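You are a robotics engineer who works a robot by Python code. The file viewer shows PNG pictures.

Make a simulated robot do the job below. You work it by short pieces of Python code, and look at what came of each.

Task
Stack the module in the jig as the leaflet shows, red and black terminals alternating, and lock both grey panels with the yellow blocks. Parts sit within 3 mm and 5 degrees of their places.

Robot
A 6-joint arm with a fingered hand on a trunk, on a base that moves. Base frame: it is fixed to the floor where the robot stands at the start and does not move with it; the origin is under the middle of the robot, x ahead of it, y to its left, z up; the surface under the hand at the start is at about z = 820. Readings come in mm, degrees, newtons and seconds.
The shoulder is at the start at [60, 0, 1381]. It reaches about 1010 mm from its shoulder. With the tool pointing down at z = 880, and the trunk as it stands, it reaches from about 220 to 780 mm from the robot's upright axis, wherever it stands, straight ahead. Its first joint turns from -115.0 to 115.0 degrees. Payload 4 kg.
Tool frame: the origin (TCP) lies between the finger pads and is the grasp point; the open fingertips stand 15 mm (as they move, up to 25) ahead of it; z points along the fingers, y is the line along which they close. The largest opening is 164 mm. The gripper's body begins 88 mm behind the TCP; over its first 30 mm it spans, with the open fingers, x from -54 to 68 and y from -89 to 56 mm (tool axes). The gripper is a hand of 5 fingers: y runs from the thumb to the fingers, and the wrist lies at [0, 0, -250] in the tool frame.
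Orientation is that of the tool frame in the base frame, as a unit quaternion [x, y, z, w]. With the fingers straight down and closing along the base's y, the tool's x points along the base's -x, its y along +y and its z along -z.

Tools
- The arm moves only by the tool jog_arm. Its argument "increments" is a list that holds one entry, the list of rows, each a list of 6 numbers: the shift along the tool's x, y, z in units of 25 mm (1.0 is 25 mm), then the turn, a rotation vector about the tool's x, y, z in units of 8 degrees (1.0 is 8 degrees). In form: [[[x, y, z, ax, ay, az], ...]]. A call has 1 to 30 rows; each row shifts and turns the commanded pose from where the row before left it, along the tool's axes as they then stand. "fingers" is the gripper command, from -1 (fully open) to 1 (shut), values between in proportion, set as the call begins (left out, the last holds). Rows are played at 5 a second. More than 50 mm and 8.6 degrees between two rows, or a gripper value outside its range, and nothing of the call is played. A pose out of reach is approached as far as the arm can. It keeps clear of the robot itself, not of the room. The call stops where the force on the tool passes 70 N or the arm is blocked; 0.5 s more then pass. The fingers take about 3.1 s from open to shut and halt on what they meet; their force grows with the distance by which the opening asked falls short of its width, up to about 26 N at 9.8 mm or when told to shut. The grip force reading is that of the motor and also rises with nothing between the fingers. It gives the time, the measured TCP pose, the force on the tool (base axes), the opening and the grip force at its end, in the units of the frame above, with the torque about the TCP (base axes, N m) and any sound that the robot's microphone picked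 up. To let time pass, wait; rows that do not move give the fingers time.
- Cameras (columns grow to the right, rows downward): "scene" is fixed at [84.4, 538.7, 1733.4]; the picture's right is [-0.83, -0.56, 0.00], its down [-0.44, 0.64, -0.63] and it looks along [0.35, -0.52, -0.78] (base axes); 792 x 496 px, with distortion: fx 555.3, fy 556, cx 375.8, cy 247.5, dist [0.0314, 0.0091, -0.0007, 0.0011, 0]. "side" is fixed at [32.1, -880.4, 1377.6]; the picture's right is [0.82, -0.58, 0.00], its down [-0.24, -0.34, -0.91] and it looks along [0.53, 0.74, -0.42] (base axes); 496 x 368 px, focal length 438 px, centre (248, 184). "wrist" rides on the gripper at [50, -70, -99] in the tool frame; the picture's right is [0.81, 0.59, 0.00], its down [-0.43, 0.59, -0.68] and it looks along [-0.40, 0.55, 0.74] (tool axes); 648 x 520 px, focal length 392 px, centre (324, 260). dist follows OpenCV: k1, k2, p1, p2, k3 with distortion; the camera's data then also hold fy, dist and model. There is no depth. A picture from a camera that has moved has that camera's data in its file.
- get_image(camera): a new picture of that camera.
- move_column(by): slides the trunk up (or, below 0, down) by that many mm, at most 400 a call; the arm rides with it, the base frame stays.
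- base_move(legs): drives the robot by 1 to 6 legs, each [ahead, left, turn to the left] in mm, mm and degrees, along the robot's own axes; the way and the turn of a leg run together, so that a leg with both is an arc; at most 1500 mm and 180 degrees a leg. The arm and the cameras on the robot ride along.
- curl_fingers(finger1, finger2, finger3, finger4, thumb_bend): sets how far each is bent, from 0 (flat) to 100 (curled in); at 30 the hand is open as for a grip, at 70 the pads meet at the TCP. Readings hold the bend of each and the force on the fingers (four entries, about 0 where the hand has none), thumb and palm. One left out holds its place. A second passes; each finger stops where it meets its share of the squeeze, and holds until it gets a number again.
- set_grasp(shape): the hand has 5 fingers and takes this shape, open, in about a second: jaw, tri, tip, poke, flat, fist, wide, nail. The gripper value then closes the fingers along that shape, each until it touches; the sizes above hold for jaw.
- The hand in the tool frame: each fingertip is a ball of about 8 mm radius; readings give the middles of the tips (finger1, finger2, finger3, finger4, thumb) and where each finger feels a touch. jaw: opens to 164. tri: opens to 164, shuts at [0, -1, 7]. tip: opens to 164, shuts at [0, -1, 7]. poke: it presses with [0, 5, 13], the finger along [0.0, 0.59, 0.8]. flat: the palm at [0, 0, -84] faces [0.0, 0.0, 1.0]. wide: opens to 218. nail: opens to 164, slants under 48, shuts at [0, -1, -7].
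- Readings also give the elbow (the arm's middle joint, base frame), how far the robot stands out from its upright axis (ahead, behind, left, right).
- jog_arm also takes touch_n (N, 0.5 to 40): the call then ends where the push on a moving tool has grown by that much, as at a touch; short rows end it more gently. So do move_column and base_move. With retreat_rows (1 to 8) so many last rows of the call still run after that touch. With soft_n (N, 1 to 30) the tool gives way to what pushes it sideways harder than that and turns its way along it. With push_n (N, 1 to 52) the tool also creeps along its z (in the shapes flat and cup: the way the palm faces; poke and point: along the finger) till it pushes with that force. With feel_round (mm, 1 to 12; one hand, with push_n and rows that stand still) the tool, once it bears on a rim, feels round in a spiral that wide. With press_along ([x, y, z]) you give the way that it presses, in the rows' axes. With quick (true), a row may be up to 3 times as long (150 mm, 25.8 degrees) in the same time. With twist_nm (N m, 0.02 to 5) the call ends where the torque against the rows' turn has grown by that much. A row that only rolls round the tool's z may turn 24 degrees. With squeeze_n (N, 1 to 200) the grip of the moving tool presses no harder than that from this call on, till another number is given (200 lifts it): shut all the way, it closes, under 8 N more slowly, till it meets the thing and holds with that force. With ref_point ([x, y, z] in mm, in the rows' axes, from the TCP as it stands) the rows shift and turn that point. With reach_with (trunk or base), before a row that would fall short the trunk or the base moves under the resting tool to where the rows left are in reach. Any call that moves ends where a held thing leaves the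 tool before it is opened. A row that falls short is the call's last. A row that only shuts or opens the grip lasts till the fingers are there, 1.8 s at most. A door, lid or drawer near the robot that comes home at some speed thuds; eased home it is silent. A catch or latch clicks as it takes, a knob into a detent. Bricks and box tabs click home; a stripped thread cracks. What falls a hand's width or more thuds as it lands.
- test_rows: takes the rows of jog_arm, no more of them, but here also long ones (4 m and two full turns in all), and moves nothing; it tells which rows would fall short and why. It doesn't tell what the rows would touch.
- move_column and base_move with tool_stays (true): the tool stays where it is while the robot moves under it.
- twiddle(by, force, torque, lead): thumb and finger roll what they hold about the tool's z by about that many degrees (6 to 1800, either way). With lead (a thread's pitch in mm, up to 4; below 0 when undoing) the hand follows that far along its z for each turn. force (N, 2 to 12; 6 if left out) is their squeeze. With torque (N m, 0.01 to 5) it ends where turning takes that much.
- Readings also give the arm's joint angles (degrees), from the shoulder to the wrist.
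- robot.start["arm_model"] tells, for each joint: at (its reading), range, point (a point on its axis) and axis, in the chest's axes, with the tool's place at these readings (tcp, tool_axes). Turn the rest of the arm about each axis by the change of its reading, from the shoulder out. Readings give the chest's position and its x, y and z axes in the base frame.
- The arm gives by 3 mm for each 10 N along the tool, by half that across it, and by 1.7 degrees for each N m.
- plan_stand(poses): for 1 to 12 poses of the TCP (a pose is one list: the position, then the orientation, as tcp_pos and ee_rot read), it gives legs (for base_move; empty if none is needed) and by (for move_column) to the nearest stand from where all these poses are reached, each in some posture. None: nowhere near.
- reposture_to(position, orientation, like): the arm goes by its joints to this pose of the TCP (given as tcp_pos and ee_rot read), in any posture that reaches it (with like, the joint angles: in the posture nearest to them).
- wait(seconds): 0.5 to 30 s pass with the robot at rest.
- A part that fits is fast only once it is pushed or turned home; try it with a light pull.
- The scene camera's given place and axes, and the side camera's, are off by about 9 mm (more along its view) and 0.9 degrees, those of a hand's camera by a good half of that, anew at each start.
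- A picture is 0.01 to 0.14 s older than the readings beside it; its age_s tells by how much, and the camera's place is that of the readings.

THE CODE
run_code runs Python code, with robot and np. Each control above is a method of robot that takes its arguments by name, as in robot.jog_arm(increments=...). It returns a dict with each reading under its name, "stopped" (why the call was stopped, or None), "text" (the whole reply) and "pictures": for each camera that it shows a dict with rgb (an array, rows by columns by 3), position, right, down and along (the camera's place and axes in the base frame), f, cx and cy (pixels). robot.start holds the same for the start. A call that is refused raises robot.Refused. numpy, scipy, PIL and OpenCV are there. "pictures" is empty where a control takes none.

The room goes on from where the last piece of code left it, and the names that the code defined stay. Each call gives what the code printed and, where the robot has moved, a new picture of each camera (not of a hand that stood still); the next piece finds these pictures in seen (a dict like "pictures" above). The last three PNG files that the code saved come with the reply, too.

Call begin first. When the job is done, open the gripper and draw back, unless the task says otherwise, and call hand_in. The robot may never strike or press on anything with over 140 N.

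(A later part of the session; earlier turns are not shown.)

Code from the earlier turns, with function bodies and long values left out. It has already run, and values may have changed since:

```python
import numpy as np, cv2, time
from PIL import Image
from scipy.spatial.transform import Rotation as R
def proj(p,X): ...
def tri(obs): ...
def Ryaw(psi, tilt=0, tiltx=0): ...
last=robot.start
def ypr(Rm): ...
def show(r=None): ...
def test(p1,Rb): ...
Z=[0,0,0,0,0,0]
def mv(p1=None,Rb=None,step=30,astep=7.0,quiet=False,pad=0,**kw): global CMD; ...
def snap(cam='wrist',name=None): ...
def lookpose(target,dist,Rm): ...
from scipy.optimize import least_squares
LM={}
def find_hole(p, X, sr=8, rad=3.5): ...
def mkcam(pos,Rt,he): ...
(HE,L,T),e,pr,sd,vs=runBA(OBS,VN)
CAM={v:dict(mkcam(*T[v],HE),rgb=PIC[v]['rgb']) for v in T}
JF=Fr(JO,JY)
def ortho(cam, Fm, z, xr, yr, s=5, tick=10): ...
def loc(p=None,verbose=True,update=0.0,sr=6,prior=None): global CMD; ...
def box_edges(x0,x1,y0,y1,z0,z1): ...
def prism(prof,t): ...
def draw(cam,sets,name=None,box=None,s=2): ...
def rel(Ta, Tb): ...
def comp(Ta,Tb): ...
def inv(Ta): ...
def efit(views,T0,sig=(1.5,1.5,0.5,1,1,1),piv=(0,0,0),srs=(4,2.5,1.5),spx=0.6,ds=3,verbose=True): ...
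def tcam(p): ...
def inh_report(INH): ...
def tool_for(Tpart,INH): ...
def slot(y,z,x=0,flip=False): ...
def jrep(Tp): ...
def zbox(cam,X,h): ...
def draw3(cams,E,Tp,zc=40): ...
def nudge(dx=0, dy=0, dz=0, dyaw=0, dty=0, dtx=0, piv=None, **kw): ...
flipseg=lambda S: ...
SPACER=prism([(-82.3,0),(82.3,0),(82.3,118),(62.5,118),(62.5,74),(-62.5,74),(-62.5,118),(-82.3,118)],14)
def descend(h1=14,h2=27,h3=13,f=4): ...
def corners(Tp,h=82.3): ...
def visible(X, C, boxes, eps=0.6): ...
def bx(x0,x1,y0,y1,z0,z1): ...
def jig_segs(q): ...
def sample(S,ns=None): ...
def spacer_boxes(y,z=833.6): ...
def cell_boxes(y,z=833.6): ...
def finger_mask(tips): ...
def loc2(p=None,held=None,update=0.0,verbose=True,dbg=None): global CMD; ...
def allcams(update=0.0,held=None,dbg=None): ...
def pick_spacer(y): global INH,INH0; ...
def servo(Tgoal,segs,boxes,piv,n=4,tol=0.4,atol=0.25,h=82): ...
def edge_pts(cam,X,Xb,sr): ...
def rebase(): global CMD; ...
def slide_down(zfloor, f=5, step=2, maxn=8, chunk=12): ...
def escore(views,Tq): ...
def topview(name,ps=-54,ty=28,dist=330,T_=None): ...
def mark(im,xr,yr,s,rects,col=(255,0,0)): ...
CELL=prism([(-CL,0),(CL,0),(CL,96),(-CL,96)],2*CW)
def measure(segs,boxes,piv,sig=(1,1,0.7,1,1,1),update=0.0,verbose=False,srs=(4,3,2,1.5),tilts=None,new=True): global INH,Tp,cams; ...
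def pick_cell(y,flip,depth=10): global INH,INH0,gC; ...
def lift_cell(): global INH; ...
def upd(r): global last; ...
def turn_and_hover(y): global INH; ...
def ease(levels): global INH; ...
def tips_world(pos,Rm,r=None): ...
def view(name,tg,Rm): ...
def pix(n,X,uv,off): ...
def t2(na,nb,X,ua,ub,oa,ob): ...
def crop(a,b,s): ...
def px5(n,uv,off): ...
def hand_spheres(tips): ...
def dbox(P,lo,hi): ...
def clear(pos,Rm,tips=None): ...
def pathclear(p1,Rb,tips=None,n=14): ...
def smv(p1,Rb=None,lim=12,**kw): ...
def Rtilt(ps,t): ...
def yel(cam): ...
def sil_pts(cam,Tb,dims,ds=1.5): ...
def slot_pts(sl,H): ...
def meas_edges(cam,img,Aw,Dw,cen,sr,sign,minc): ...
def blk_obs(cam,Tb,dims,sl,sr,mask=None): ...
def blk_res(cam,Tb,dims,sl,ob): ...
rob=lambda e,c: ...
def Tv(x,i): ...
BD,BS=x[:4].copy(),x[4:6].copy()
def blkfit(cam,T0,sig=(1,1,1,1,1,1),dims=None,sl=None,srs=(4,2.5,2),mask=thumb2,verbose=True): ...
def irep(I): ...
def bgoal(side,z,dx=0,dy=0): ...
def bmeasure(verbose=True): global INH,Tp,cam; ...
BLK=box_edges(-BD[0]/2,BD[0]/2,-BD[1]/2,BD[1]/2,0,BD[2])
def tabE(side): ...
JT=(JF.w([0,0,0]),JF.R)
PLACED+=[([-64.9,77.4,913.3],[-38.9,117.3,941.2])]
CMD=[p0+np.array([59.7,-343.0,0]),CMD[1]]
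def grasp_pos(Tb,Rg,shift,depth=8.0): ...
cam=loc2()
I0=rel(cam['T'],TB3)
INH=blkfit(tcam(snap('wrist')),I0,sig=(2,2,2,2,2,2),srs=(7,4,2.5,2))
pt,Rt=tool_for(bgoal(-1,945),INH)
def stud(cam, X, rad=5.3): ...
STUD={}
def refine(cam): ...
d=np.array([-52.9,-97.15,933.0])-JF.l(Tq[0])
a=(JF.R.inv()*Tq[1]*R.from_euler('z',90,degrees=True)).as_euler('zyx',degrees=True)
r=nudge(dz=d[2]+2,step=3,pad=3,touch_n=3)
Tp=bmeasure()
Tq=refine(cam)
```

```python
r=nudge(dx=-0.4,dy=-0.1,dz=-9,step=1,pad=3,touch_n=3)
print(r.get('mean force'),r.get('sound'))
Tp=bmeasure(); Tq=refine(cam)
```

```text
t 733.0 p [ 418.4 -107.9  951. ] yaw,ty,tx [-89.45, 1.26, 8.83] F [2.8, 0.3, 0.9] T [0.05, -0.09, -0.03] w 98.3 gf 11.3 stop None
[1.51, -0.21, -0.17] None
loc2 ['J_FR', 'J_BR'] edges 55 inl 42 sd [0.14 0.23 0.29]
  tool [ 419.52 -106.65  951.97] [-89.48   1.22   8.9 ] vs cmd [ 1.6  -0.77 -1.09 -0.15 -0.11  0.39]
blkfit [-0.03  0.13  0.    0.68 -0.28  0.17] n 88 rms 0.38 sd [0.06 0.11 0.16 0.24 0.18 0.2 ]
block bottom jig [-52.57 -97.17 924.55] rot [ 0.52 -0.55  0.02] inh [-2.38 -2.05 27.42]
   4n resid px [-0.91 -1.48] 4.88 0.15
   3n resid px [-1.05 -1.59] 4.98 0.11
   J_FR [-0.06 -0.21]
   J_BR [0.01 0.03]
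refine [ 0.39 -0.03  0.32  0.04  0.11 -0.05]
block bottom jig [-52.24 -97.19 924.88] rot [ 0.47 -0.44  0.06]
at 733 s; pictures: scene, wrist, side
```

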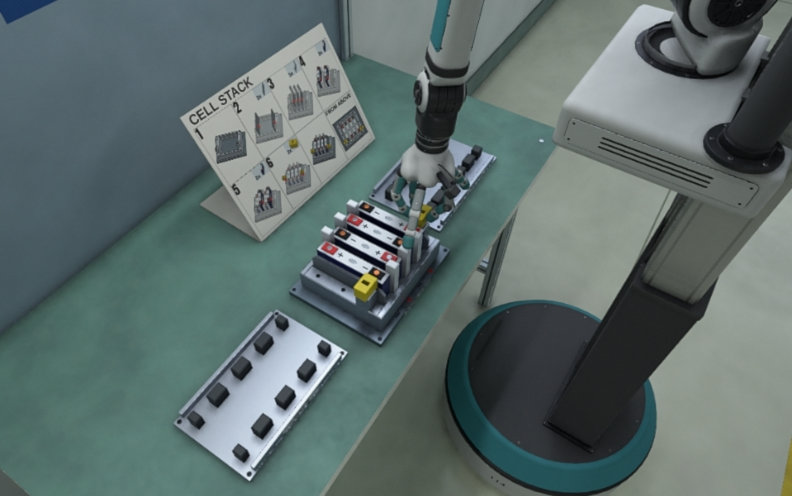

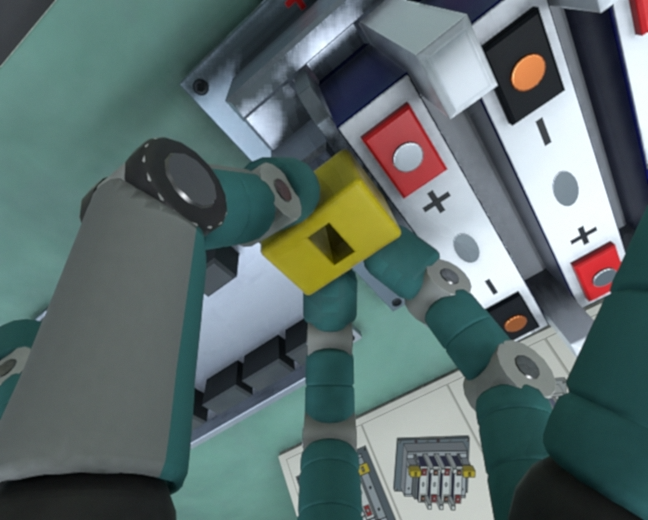

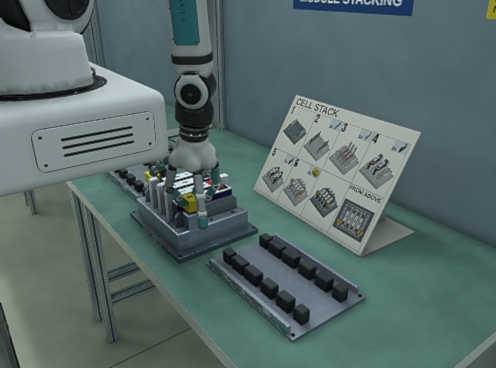

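```python
r=nudge(dx=0.6,dy=-0.1,dz=-6,step=1,pad=3,touch_n=4)
print(r.get('mean force'),r.get('sound'))
if not r['stopped']:
    for i in range(9):
        r=nudge(dz=-1.1,step=1.1,pad=3,touch_n=7,quiet=True)
        Fm=r.get('mean force') or r['force']
        print(round(CMD[0][2],1),r['tcp_pos'],Fm,r['stopped'],r['finger forces'],r.get('sound'))
        if r['stopped'] or Fm[2]>3.5: break
Tp=bmeasure(); Tq=refine(cam); print(clear(*cam['T']))
```

```text
t 735.1 p [ 420.1 -106.7  945.9] yaw,ty,tx [-89.54, 1.34, 8.92] F [3.3, 0.5, -0.2] T [0.02, -0.06, -0.01] w 98.3 gf 11.6 stop None
[1.72, -0.54, 0.64] None
946.0 [419.3, -107.4, 944.8] [1.21, 0.46, 0.41] None [0.0, 6.3, 5.7, 0.0, 10.5, 0.0] None
944.9 [418.7, -107.7, 943.9] [1.76, 0.31, 0.25] None [0.1, 6.3, 5.6, 0.1, 10.3, 0.1] None
943.8 [419.1, -107.7, 942.4] [1.78, 0.35, 0.54] None [0.1, 6.6, 5.8, 0.1, 10.2, 0.1] None
942.7 [419.1, -107.6, 941.9] [2.07, -0.14, 0.89] None [0.1, 6.4, 5.9, 0.1, 10.3, 0.1] None
941.6 [419.4, -107.4, 940.8] [0.99, 0.67, 1.02] None [0.0, 6.5, 5.7, 0.1, 10.4, 0.0] None
940.5 [419.3, -107.4, 940.7] [1.81, 0.51, 2.0] None [0.1, 6.6, 5.8, 0.0, 10.4, 0.1] None
939.4 [419.6, -107.6, 940.3] [1.18, 2.18, 5.64] None [0.0, 6.7, 5.8, 0.0, 11.4, 0.0] None
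loc2 ['J_FR', 'J_BR'] edges 54 inl 43 sd [0.12 0.22 0.28]
  tool [ 419.64 -107.4   940.22] [-89.56   1.2    9.  ] vs cmd [ 1.11 -1.45  0.87 -0.04 -0.11  0.32]
blkfit [-0.32  0.25  0.52 -0.33  0.18 -0.06] n 79 rms 0.44 sd [0.08 0.13 0.19 0.26 0.29 0.23]
block bottom jig [-52.35 -97.5  913.34] rot [ 0.39 -0.22  0.3 ] inh [-1.92 -1.94 26.96]
   4n resid px [-1.17 -1.61] 4.92 0.17
   3n resid px [-1.38 -1.7 ] 5.0 0.15
   J_FR [-0.01 -0.11]
   J_BR [-0.03 -0.04]
refine [ 0.35  0.    0.4   0.04  0.12 -0.05]
block bottom jig [-52.05 -97.48 913.74] rot [ 0.33 -0.1   0.34]
{'leaflet': 274.1, 'foot': 271.9, 'table': 102.4, 'cells': 4.9, 'terms': 7.7, 'spacers': 7.7, 'jig': 15.9}
at 744 s; pictures: scene, wrist, side
```

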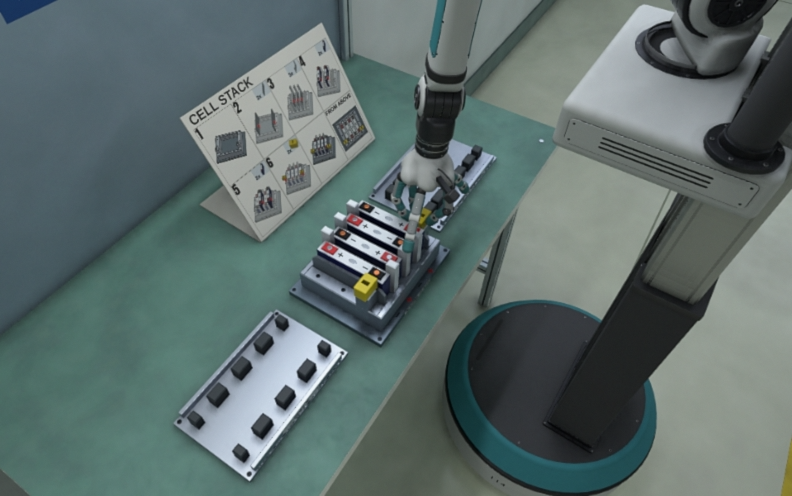

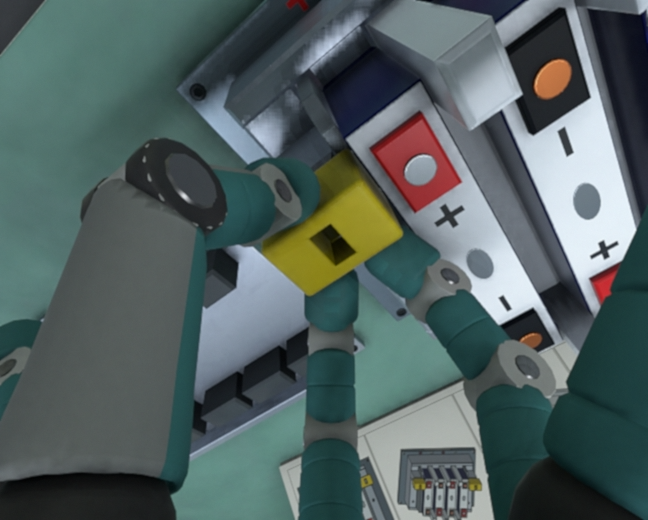

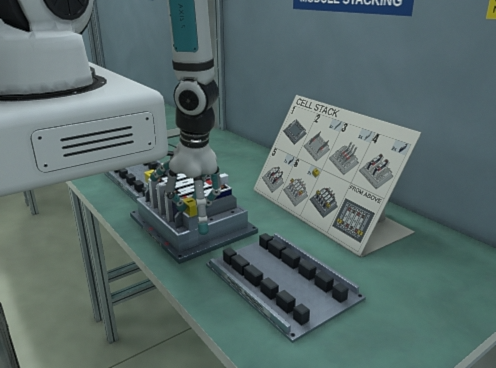

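```python
r=nudge(dx=0.4,dy=0.5,dz=1.4,step=1,pad=3,quiet=True); print(r.get('mean force'))
r=upd(robot.curl_fingers(finger2=61,finger3=61,thumb_bend=60,finger1=0,finger4=0))
print(r['stopped'],r['bend'],r['finger forces'],r['fingertips'],r['force'])
assert max(r['finger forces'])<1
r=nudge(dz=22,step=3,touch_n=4,pad=1); assert not r['stopped']
r=smv(CMD[0]+[20,0,90],Ryaw(-54),step=20,pad=1,lim=8)
PLACED+=[([-64.9,-117.3,913.3],[-38.9,-77.4,941.2])]
```

```text
[1.7, 0.84, 2.38]
None [3.0, 61.0, 61.0, 0.0, 60.0] [0.0, 0.0, 0.0, 0.0, 0.0, 0.1] [[110.7, -36.3, -10.6], [16.1, 22.3, 6.0], [-15.1, 20.8, 6.1], [-112.4, -35.7, -10.9], [0.0, -27.4, 6.2]] [-0.3, 0.0, -0.1]
t 748.0 p [ 419.1 -107.6  961.4] yaw,ty,tx [-89.62, 1.33, 8.92] F [0.3, 0.0, 0.2] T [-0.02, -0.01, -0.01] w 97.9 gf 0.0 stop None
t 749.9 p [ 437.6 -107.7 1051.5] yaw,ty,tx [-53.9, -0.41, 0.05] F [-0.1, 0.4, 0.0] T [-0.01, 0.01, 0.0] w 97.9 gf 0.1 stop None
at 750 s; pictures: scene, wrist, side
```

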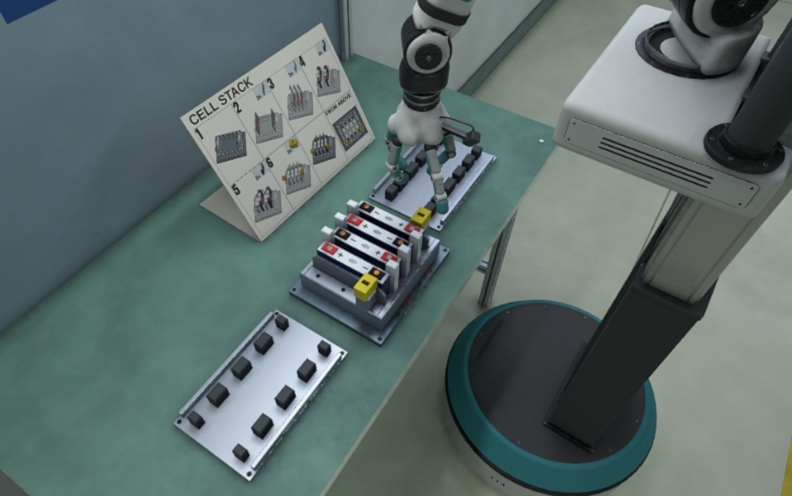

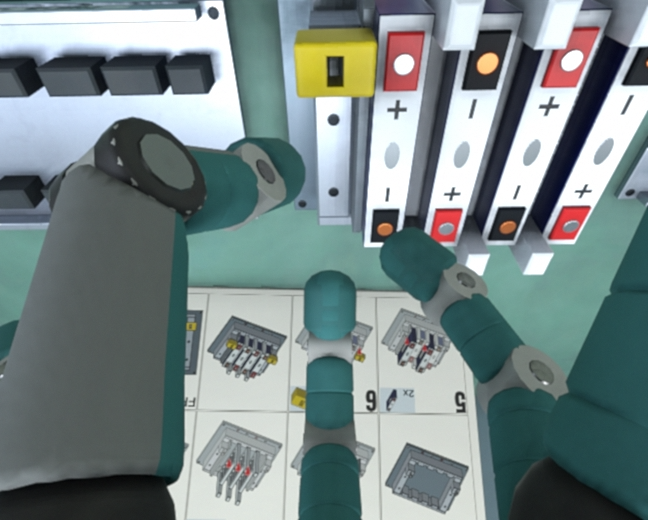

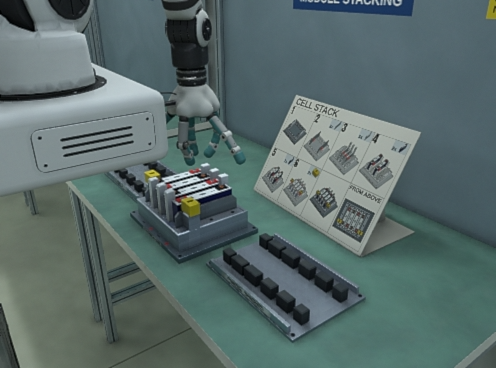

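```python
r=smv(CMD[0]+[0,0,30],quiet=True)
r=upd(robot.set_grasp(shape='wide'))
Rm=Ryaw(-54,28); tg=lookpose(JF.w([0,0,900]),330,Rm)
print(test(tg,Rm).split('\n')[0])
r=smv(tg,Rm,step=20,pad=2,lim=40); CAM['top3']=c1=loc2(snap('wrist','top3'),update=0.7)
Rm=Ryaw(-54,0); tg=JF.w([-100,-10,1030]); print(test(tg,Rm).split('\n')[0])
r=smv(tg,Rm,step=20,pad=2,lim=40); CAM['obl3']=c2=loc2(snap('wrist','obl3'))
for side in(1,-1):
    ob=[]
    for c in(c1,c2):
        T=blkfit(c,bgoal(side,913.4),sig=(2,2,0.2,0.2,0.2,2),mask=None,verbose=False,srs=(3,2))
        ob.append((c,*proj(c,(T[0]+T[1].apply([0,0,BD[2]]))[None])[0]))
        yw=(JF.R.inv()*T[1]).as_euler('zyx',degrees=True)[0]+90
    X,e=tri(ob); print('block',side,'top centre',JF.l(X),'yaw',round(yw,1),np.round(e,2))
for y_ in(62.8,20.9,-20.9,-62.8):
    out=[]
    for x_ in(-52.8,52.8):
        X=JF.w([x_,y_,935.2]); X,e=tri([(c,*stud(c,X)[0]) for c in(c1,c2)]); out.append(JF.l(X))
    print('cell studs',out[0],out[1])
im=ortho(c1,JF,935,(-110,110),(-135,135),3)
lf=draw(CAM['bB0'],[],box=(350,232,450,345),s=660/113)[::-1,::-1]
Image.fromarray(np.hstack([im[:659],lf[:659]])).save('a.png')
sets=[(CELL,slot(y,832.5),(255,0,0)) for y in(62.7,20.9,-20.9,-62.7)]
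draw(c2,[(BLK,bgoal(s_,913.4),(255,0,0)) for s_ in(1,-1)]+[(SPACER,slot(y,833),(0,255,255)) for y in(41.86,0,-41.86)],'b.png',s=2.2);
```

```text
every row is in reach
t 753.8 p [ 476.7   -8.9 1101.3] yaw,ty,tx [-53.65, 27.9, -0.03] F [0.4, 0.0, -0.3] T [0.01, 0.02, 0.0] w 216.7 gf 0.0 stop None
loc2 ['J_FR', 'J_BR', 'H_R1', 'H_R2', 'H_L1', 'H_L2', 'P_FL', 'P_BL', 'C_FR', 'C_BR'] edges 471 inl 326 sd [0.26 0.24 0.11]
  tool [ 477.27   -7.48 1100.91] [-53.75  27.83  -0.07] vs cmd [-0.29 -1.81 -0.74  0.05 -0.17  0.22]
every row is in reach
t 756.4 p [ 366.8  -19.9 1030.2] yaw,ty,tx [-53.85, 0.36, -0.2] F [-0.1, 0.2, 0.2] T [0.0, 0.05, -0.02] w 216.7 gf 0.0 stop None
loc2 ['J_FR', 'J_FL', 'H_R2', 'P_FL', 'P_BL', 'C_FR', 'C_BR'] edges 315 inl 284 sd [0.15 0.23 0.12]
  tool [ 366.89  -18.92 1029.42] [-53.85   0.29  -0.  ] vs cmd [-0.55 -0.16 -0.58 -0.    0.29  0.15]
block 1 top centre [-51.99  97.29 941.79] yaw 0.2 [0.06 0.06]
block -1 top centre [-52.   -97.4  941.78] yaw 0.3 [0.02 0.02]
cell studs [-53.35  63.35 934.92] [ 52.35  63.53 934.83]
cell studs [-53.1   20.81 934.91] [ 52.48  20.82 935.08]
cell studs [-52.53 -20.91 934.99] [ 53.16 -20.93 934.79]
cell studs [-52.68 -62.78 934.88] [ 52.97 -62.9  935.1 ]
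at 756 s; pictures: scene, wrist, side, a.png, b.png
```

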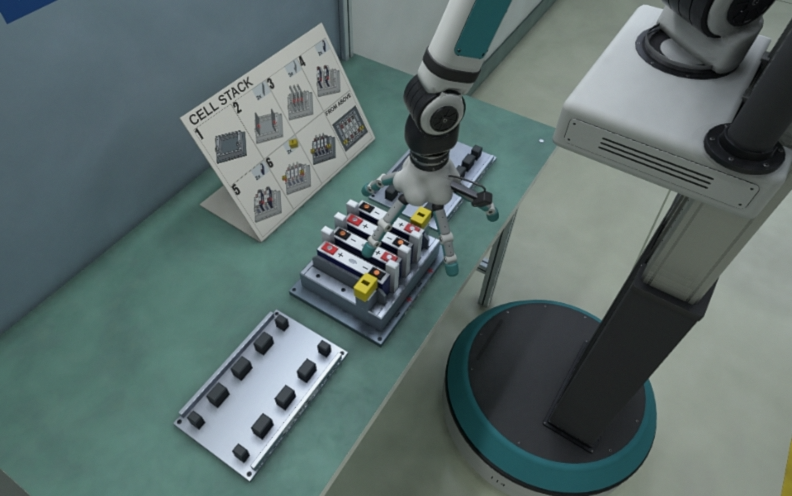

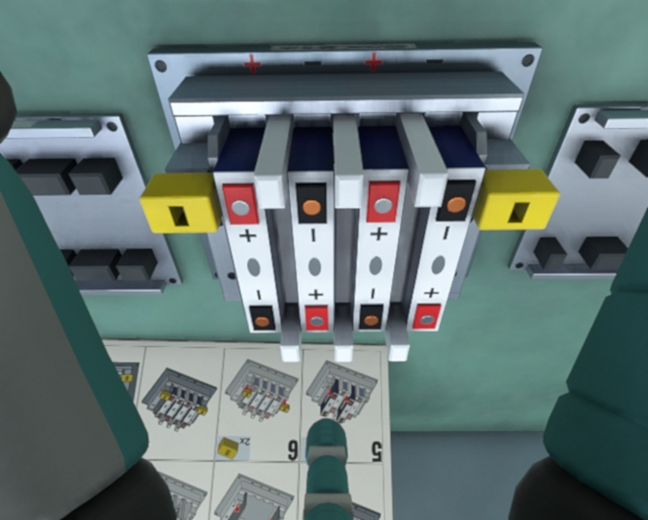

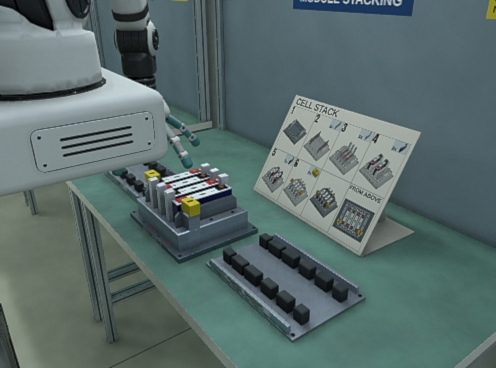

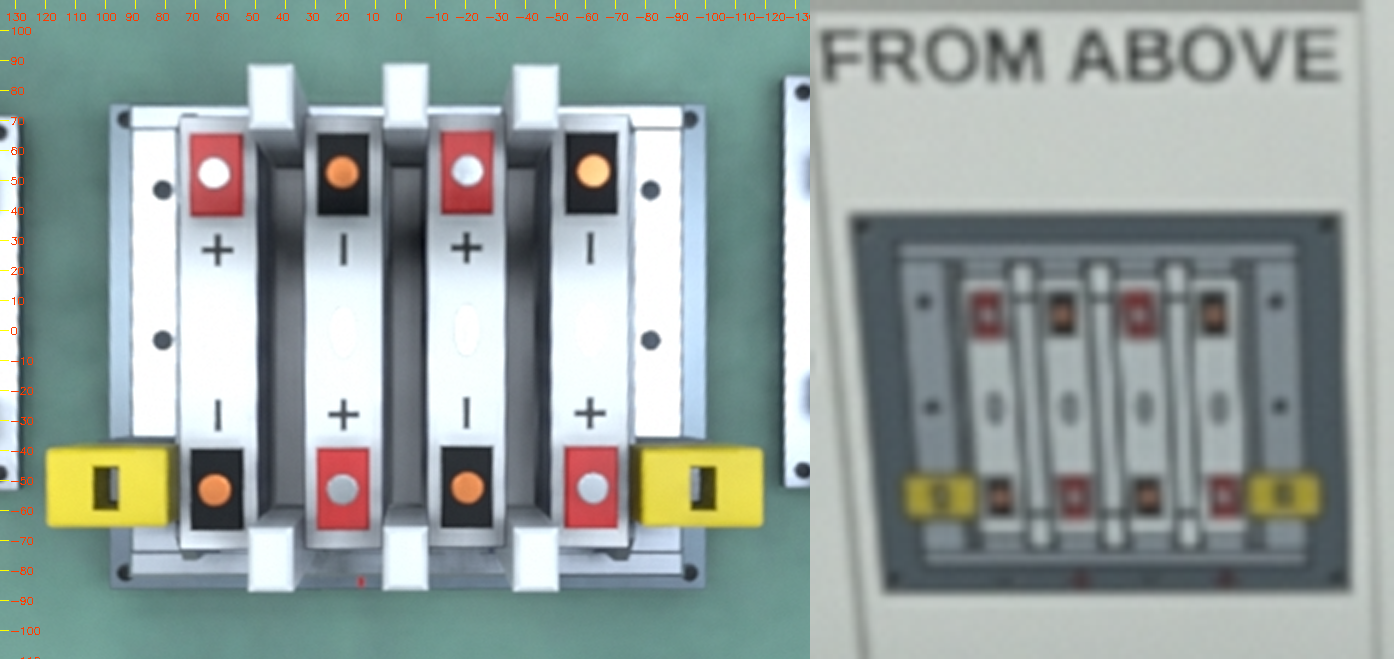

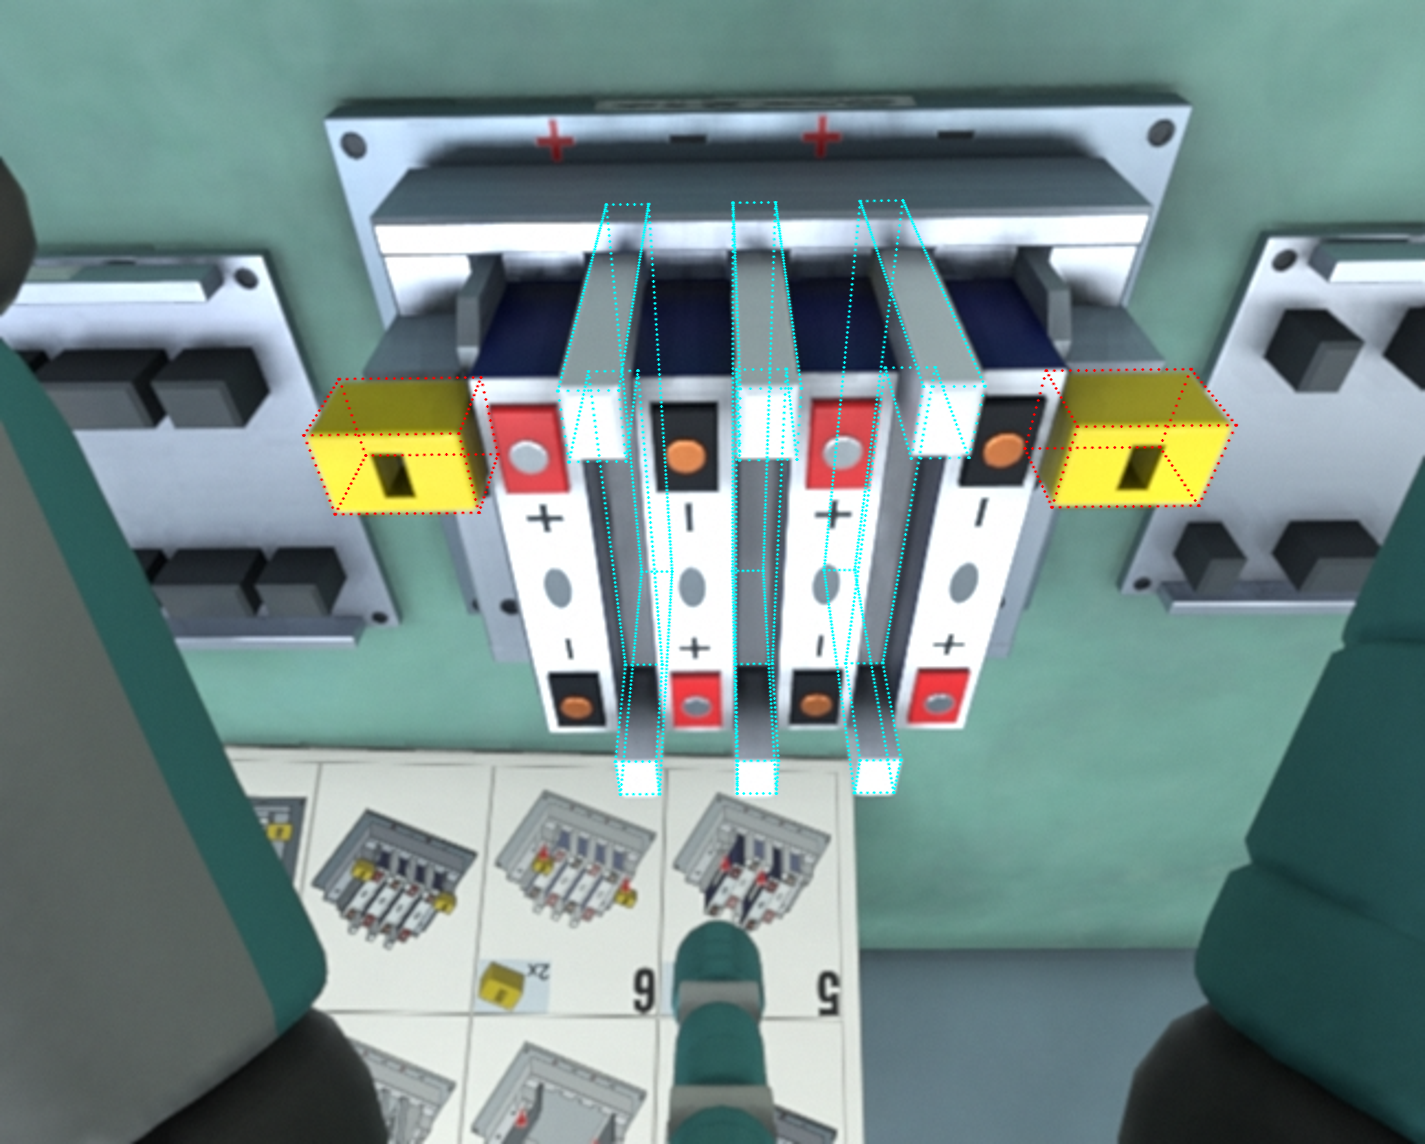

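```python
r=smv(CMD[0]+[50,-40,70],step=20,quiet=True,lim=40)
r=smv([480,-380,1130],Ryaw(-54),step=25,pad=2,lim=40)
r=upd(robot.wait(seconds=2)); show(r); print(r.get('sound'),r['finger forces'],clear(*CMD))
```

```text
t 761.4 p [ 478.1 -381.  1127.6] yaw,ty,tx [-53.85, 0.1, -0.2] F [0.2, 1.4, 0.8] T [0.04, -0.03, 0.0] w 216.7 gf 0.0 stop None
t 763.4 p [ 478.5 -380.7 1127.9] yaw,ty,tx [-53.85, 0.1, -0.2] F [0.1, 0.0, 1.0] T [0.0, 0.0, 0.02] w 216.7 gf 0.0 stop None
None [0.0, 0.1, 0.1, 0.0, 0.0, 0.1] {'leaflet': 238.7, 'foot': 323.0, 'table': 309.4, 'cells': 272.9, 'terms': 272.1, 'spacers': 275.8, 'jig': 281.2}
at 763 s; pictures: scene, wrist, side
```

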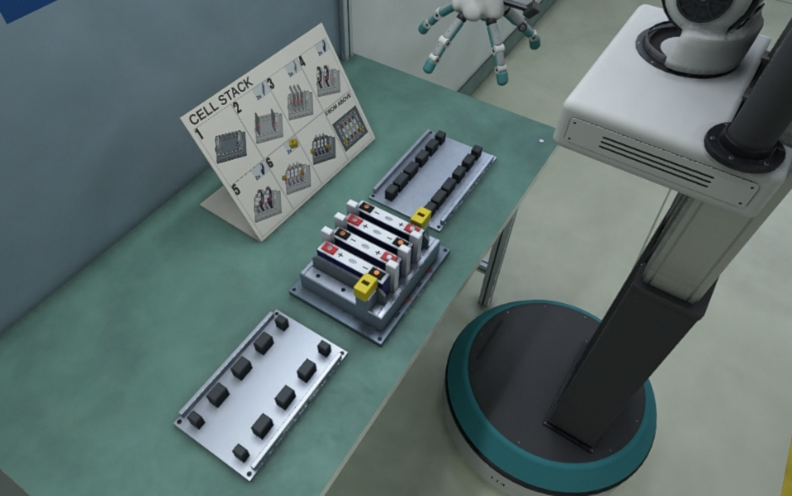

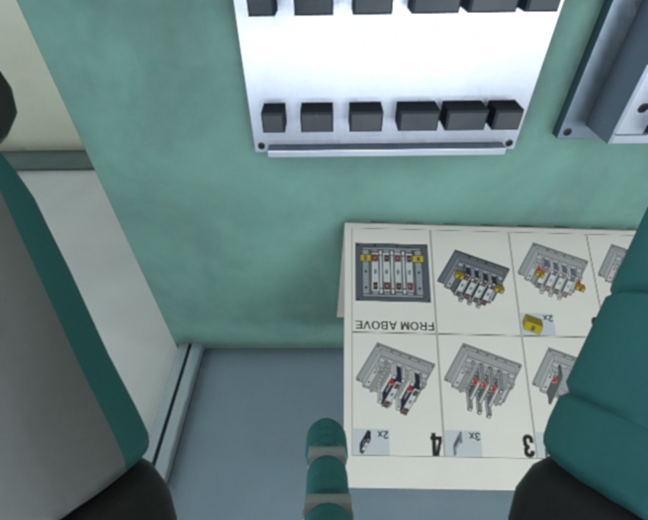

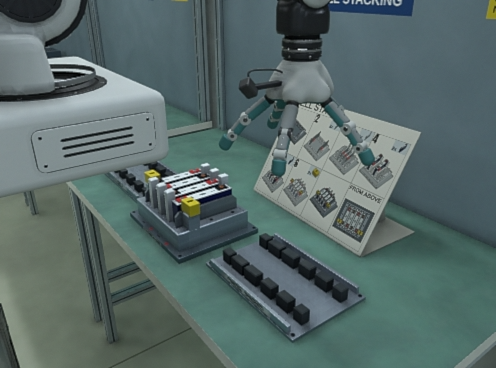

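Request:
hand_in()

```text
Handed in.
```

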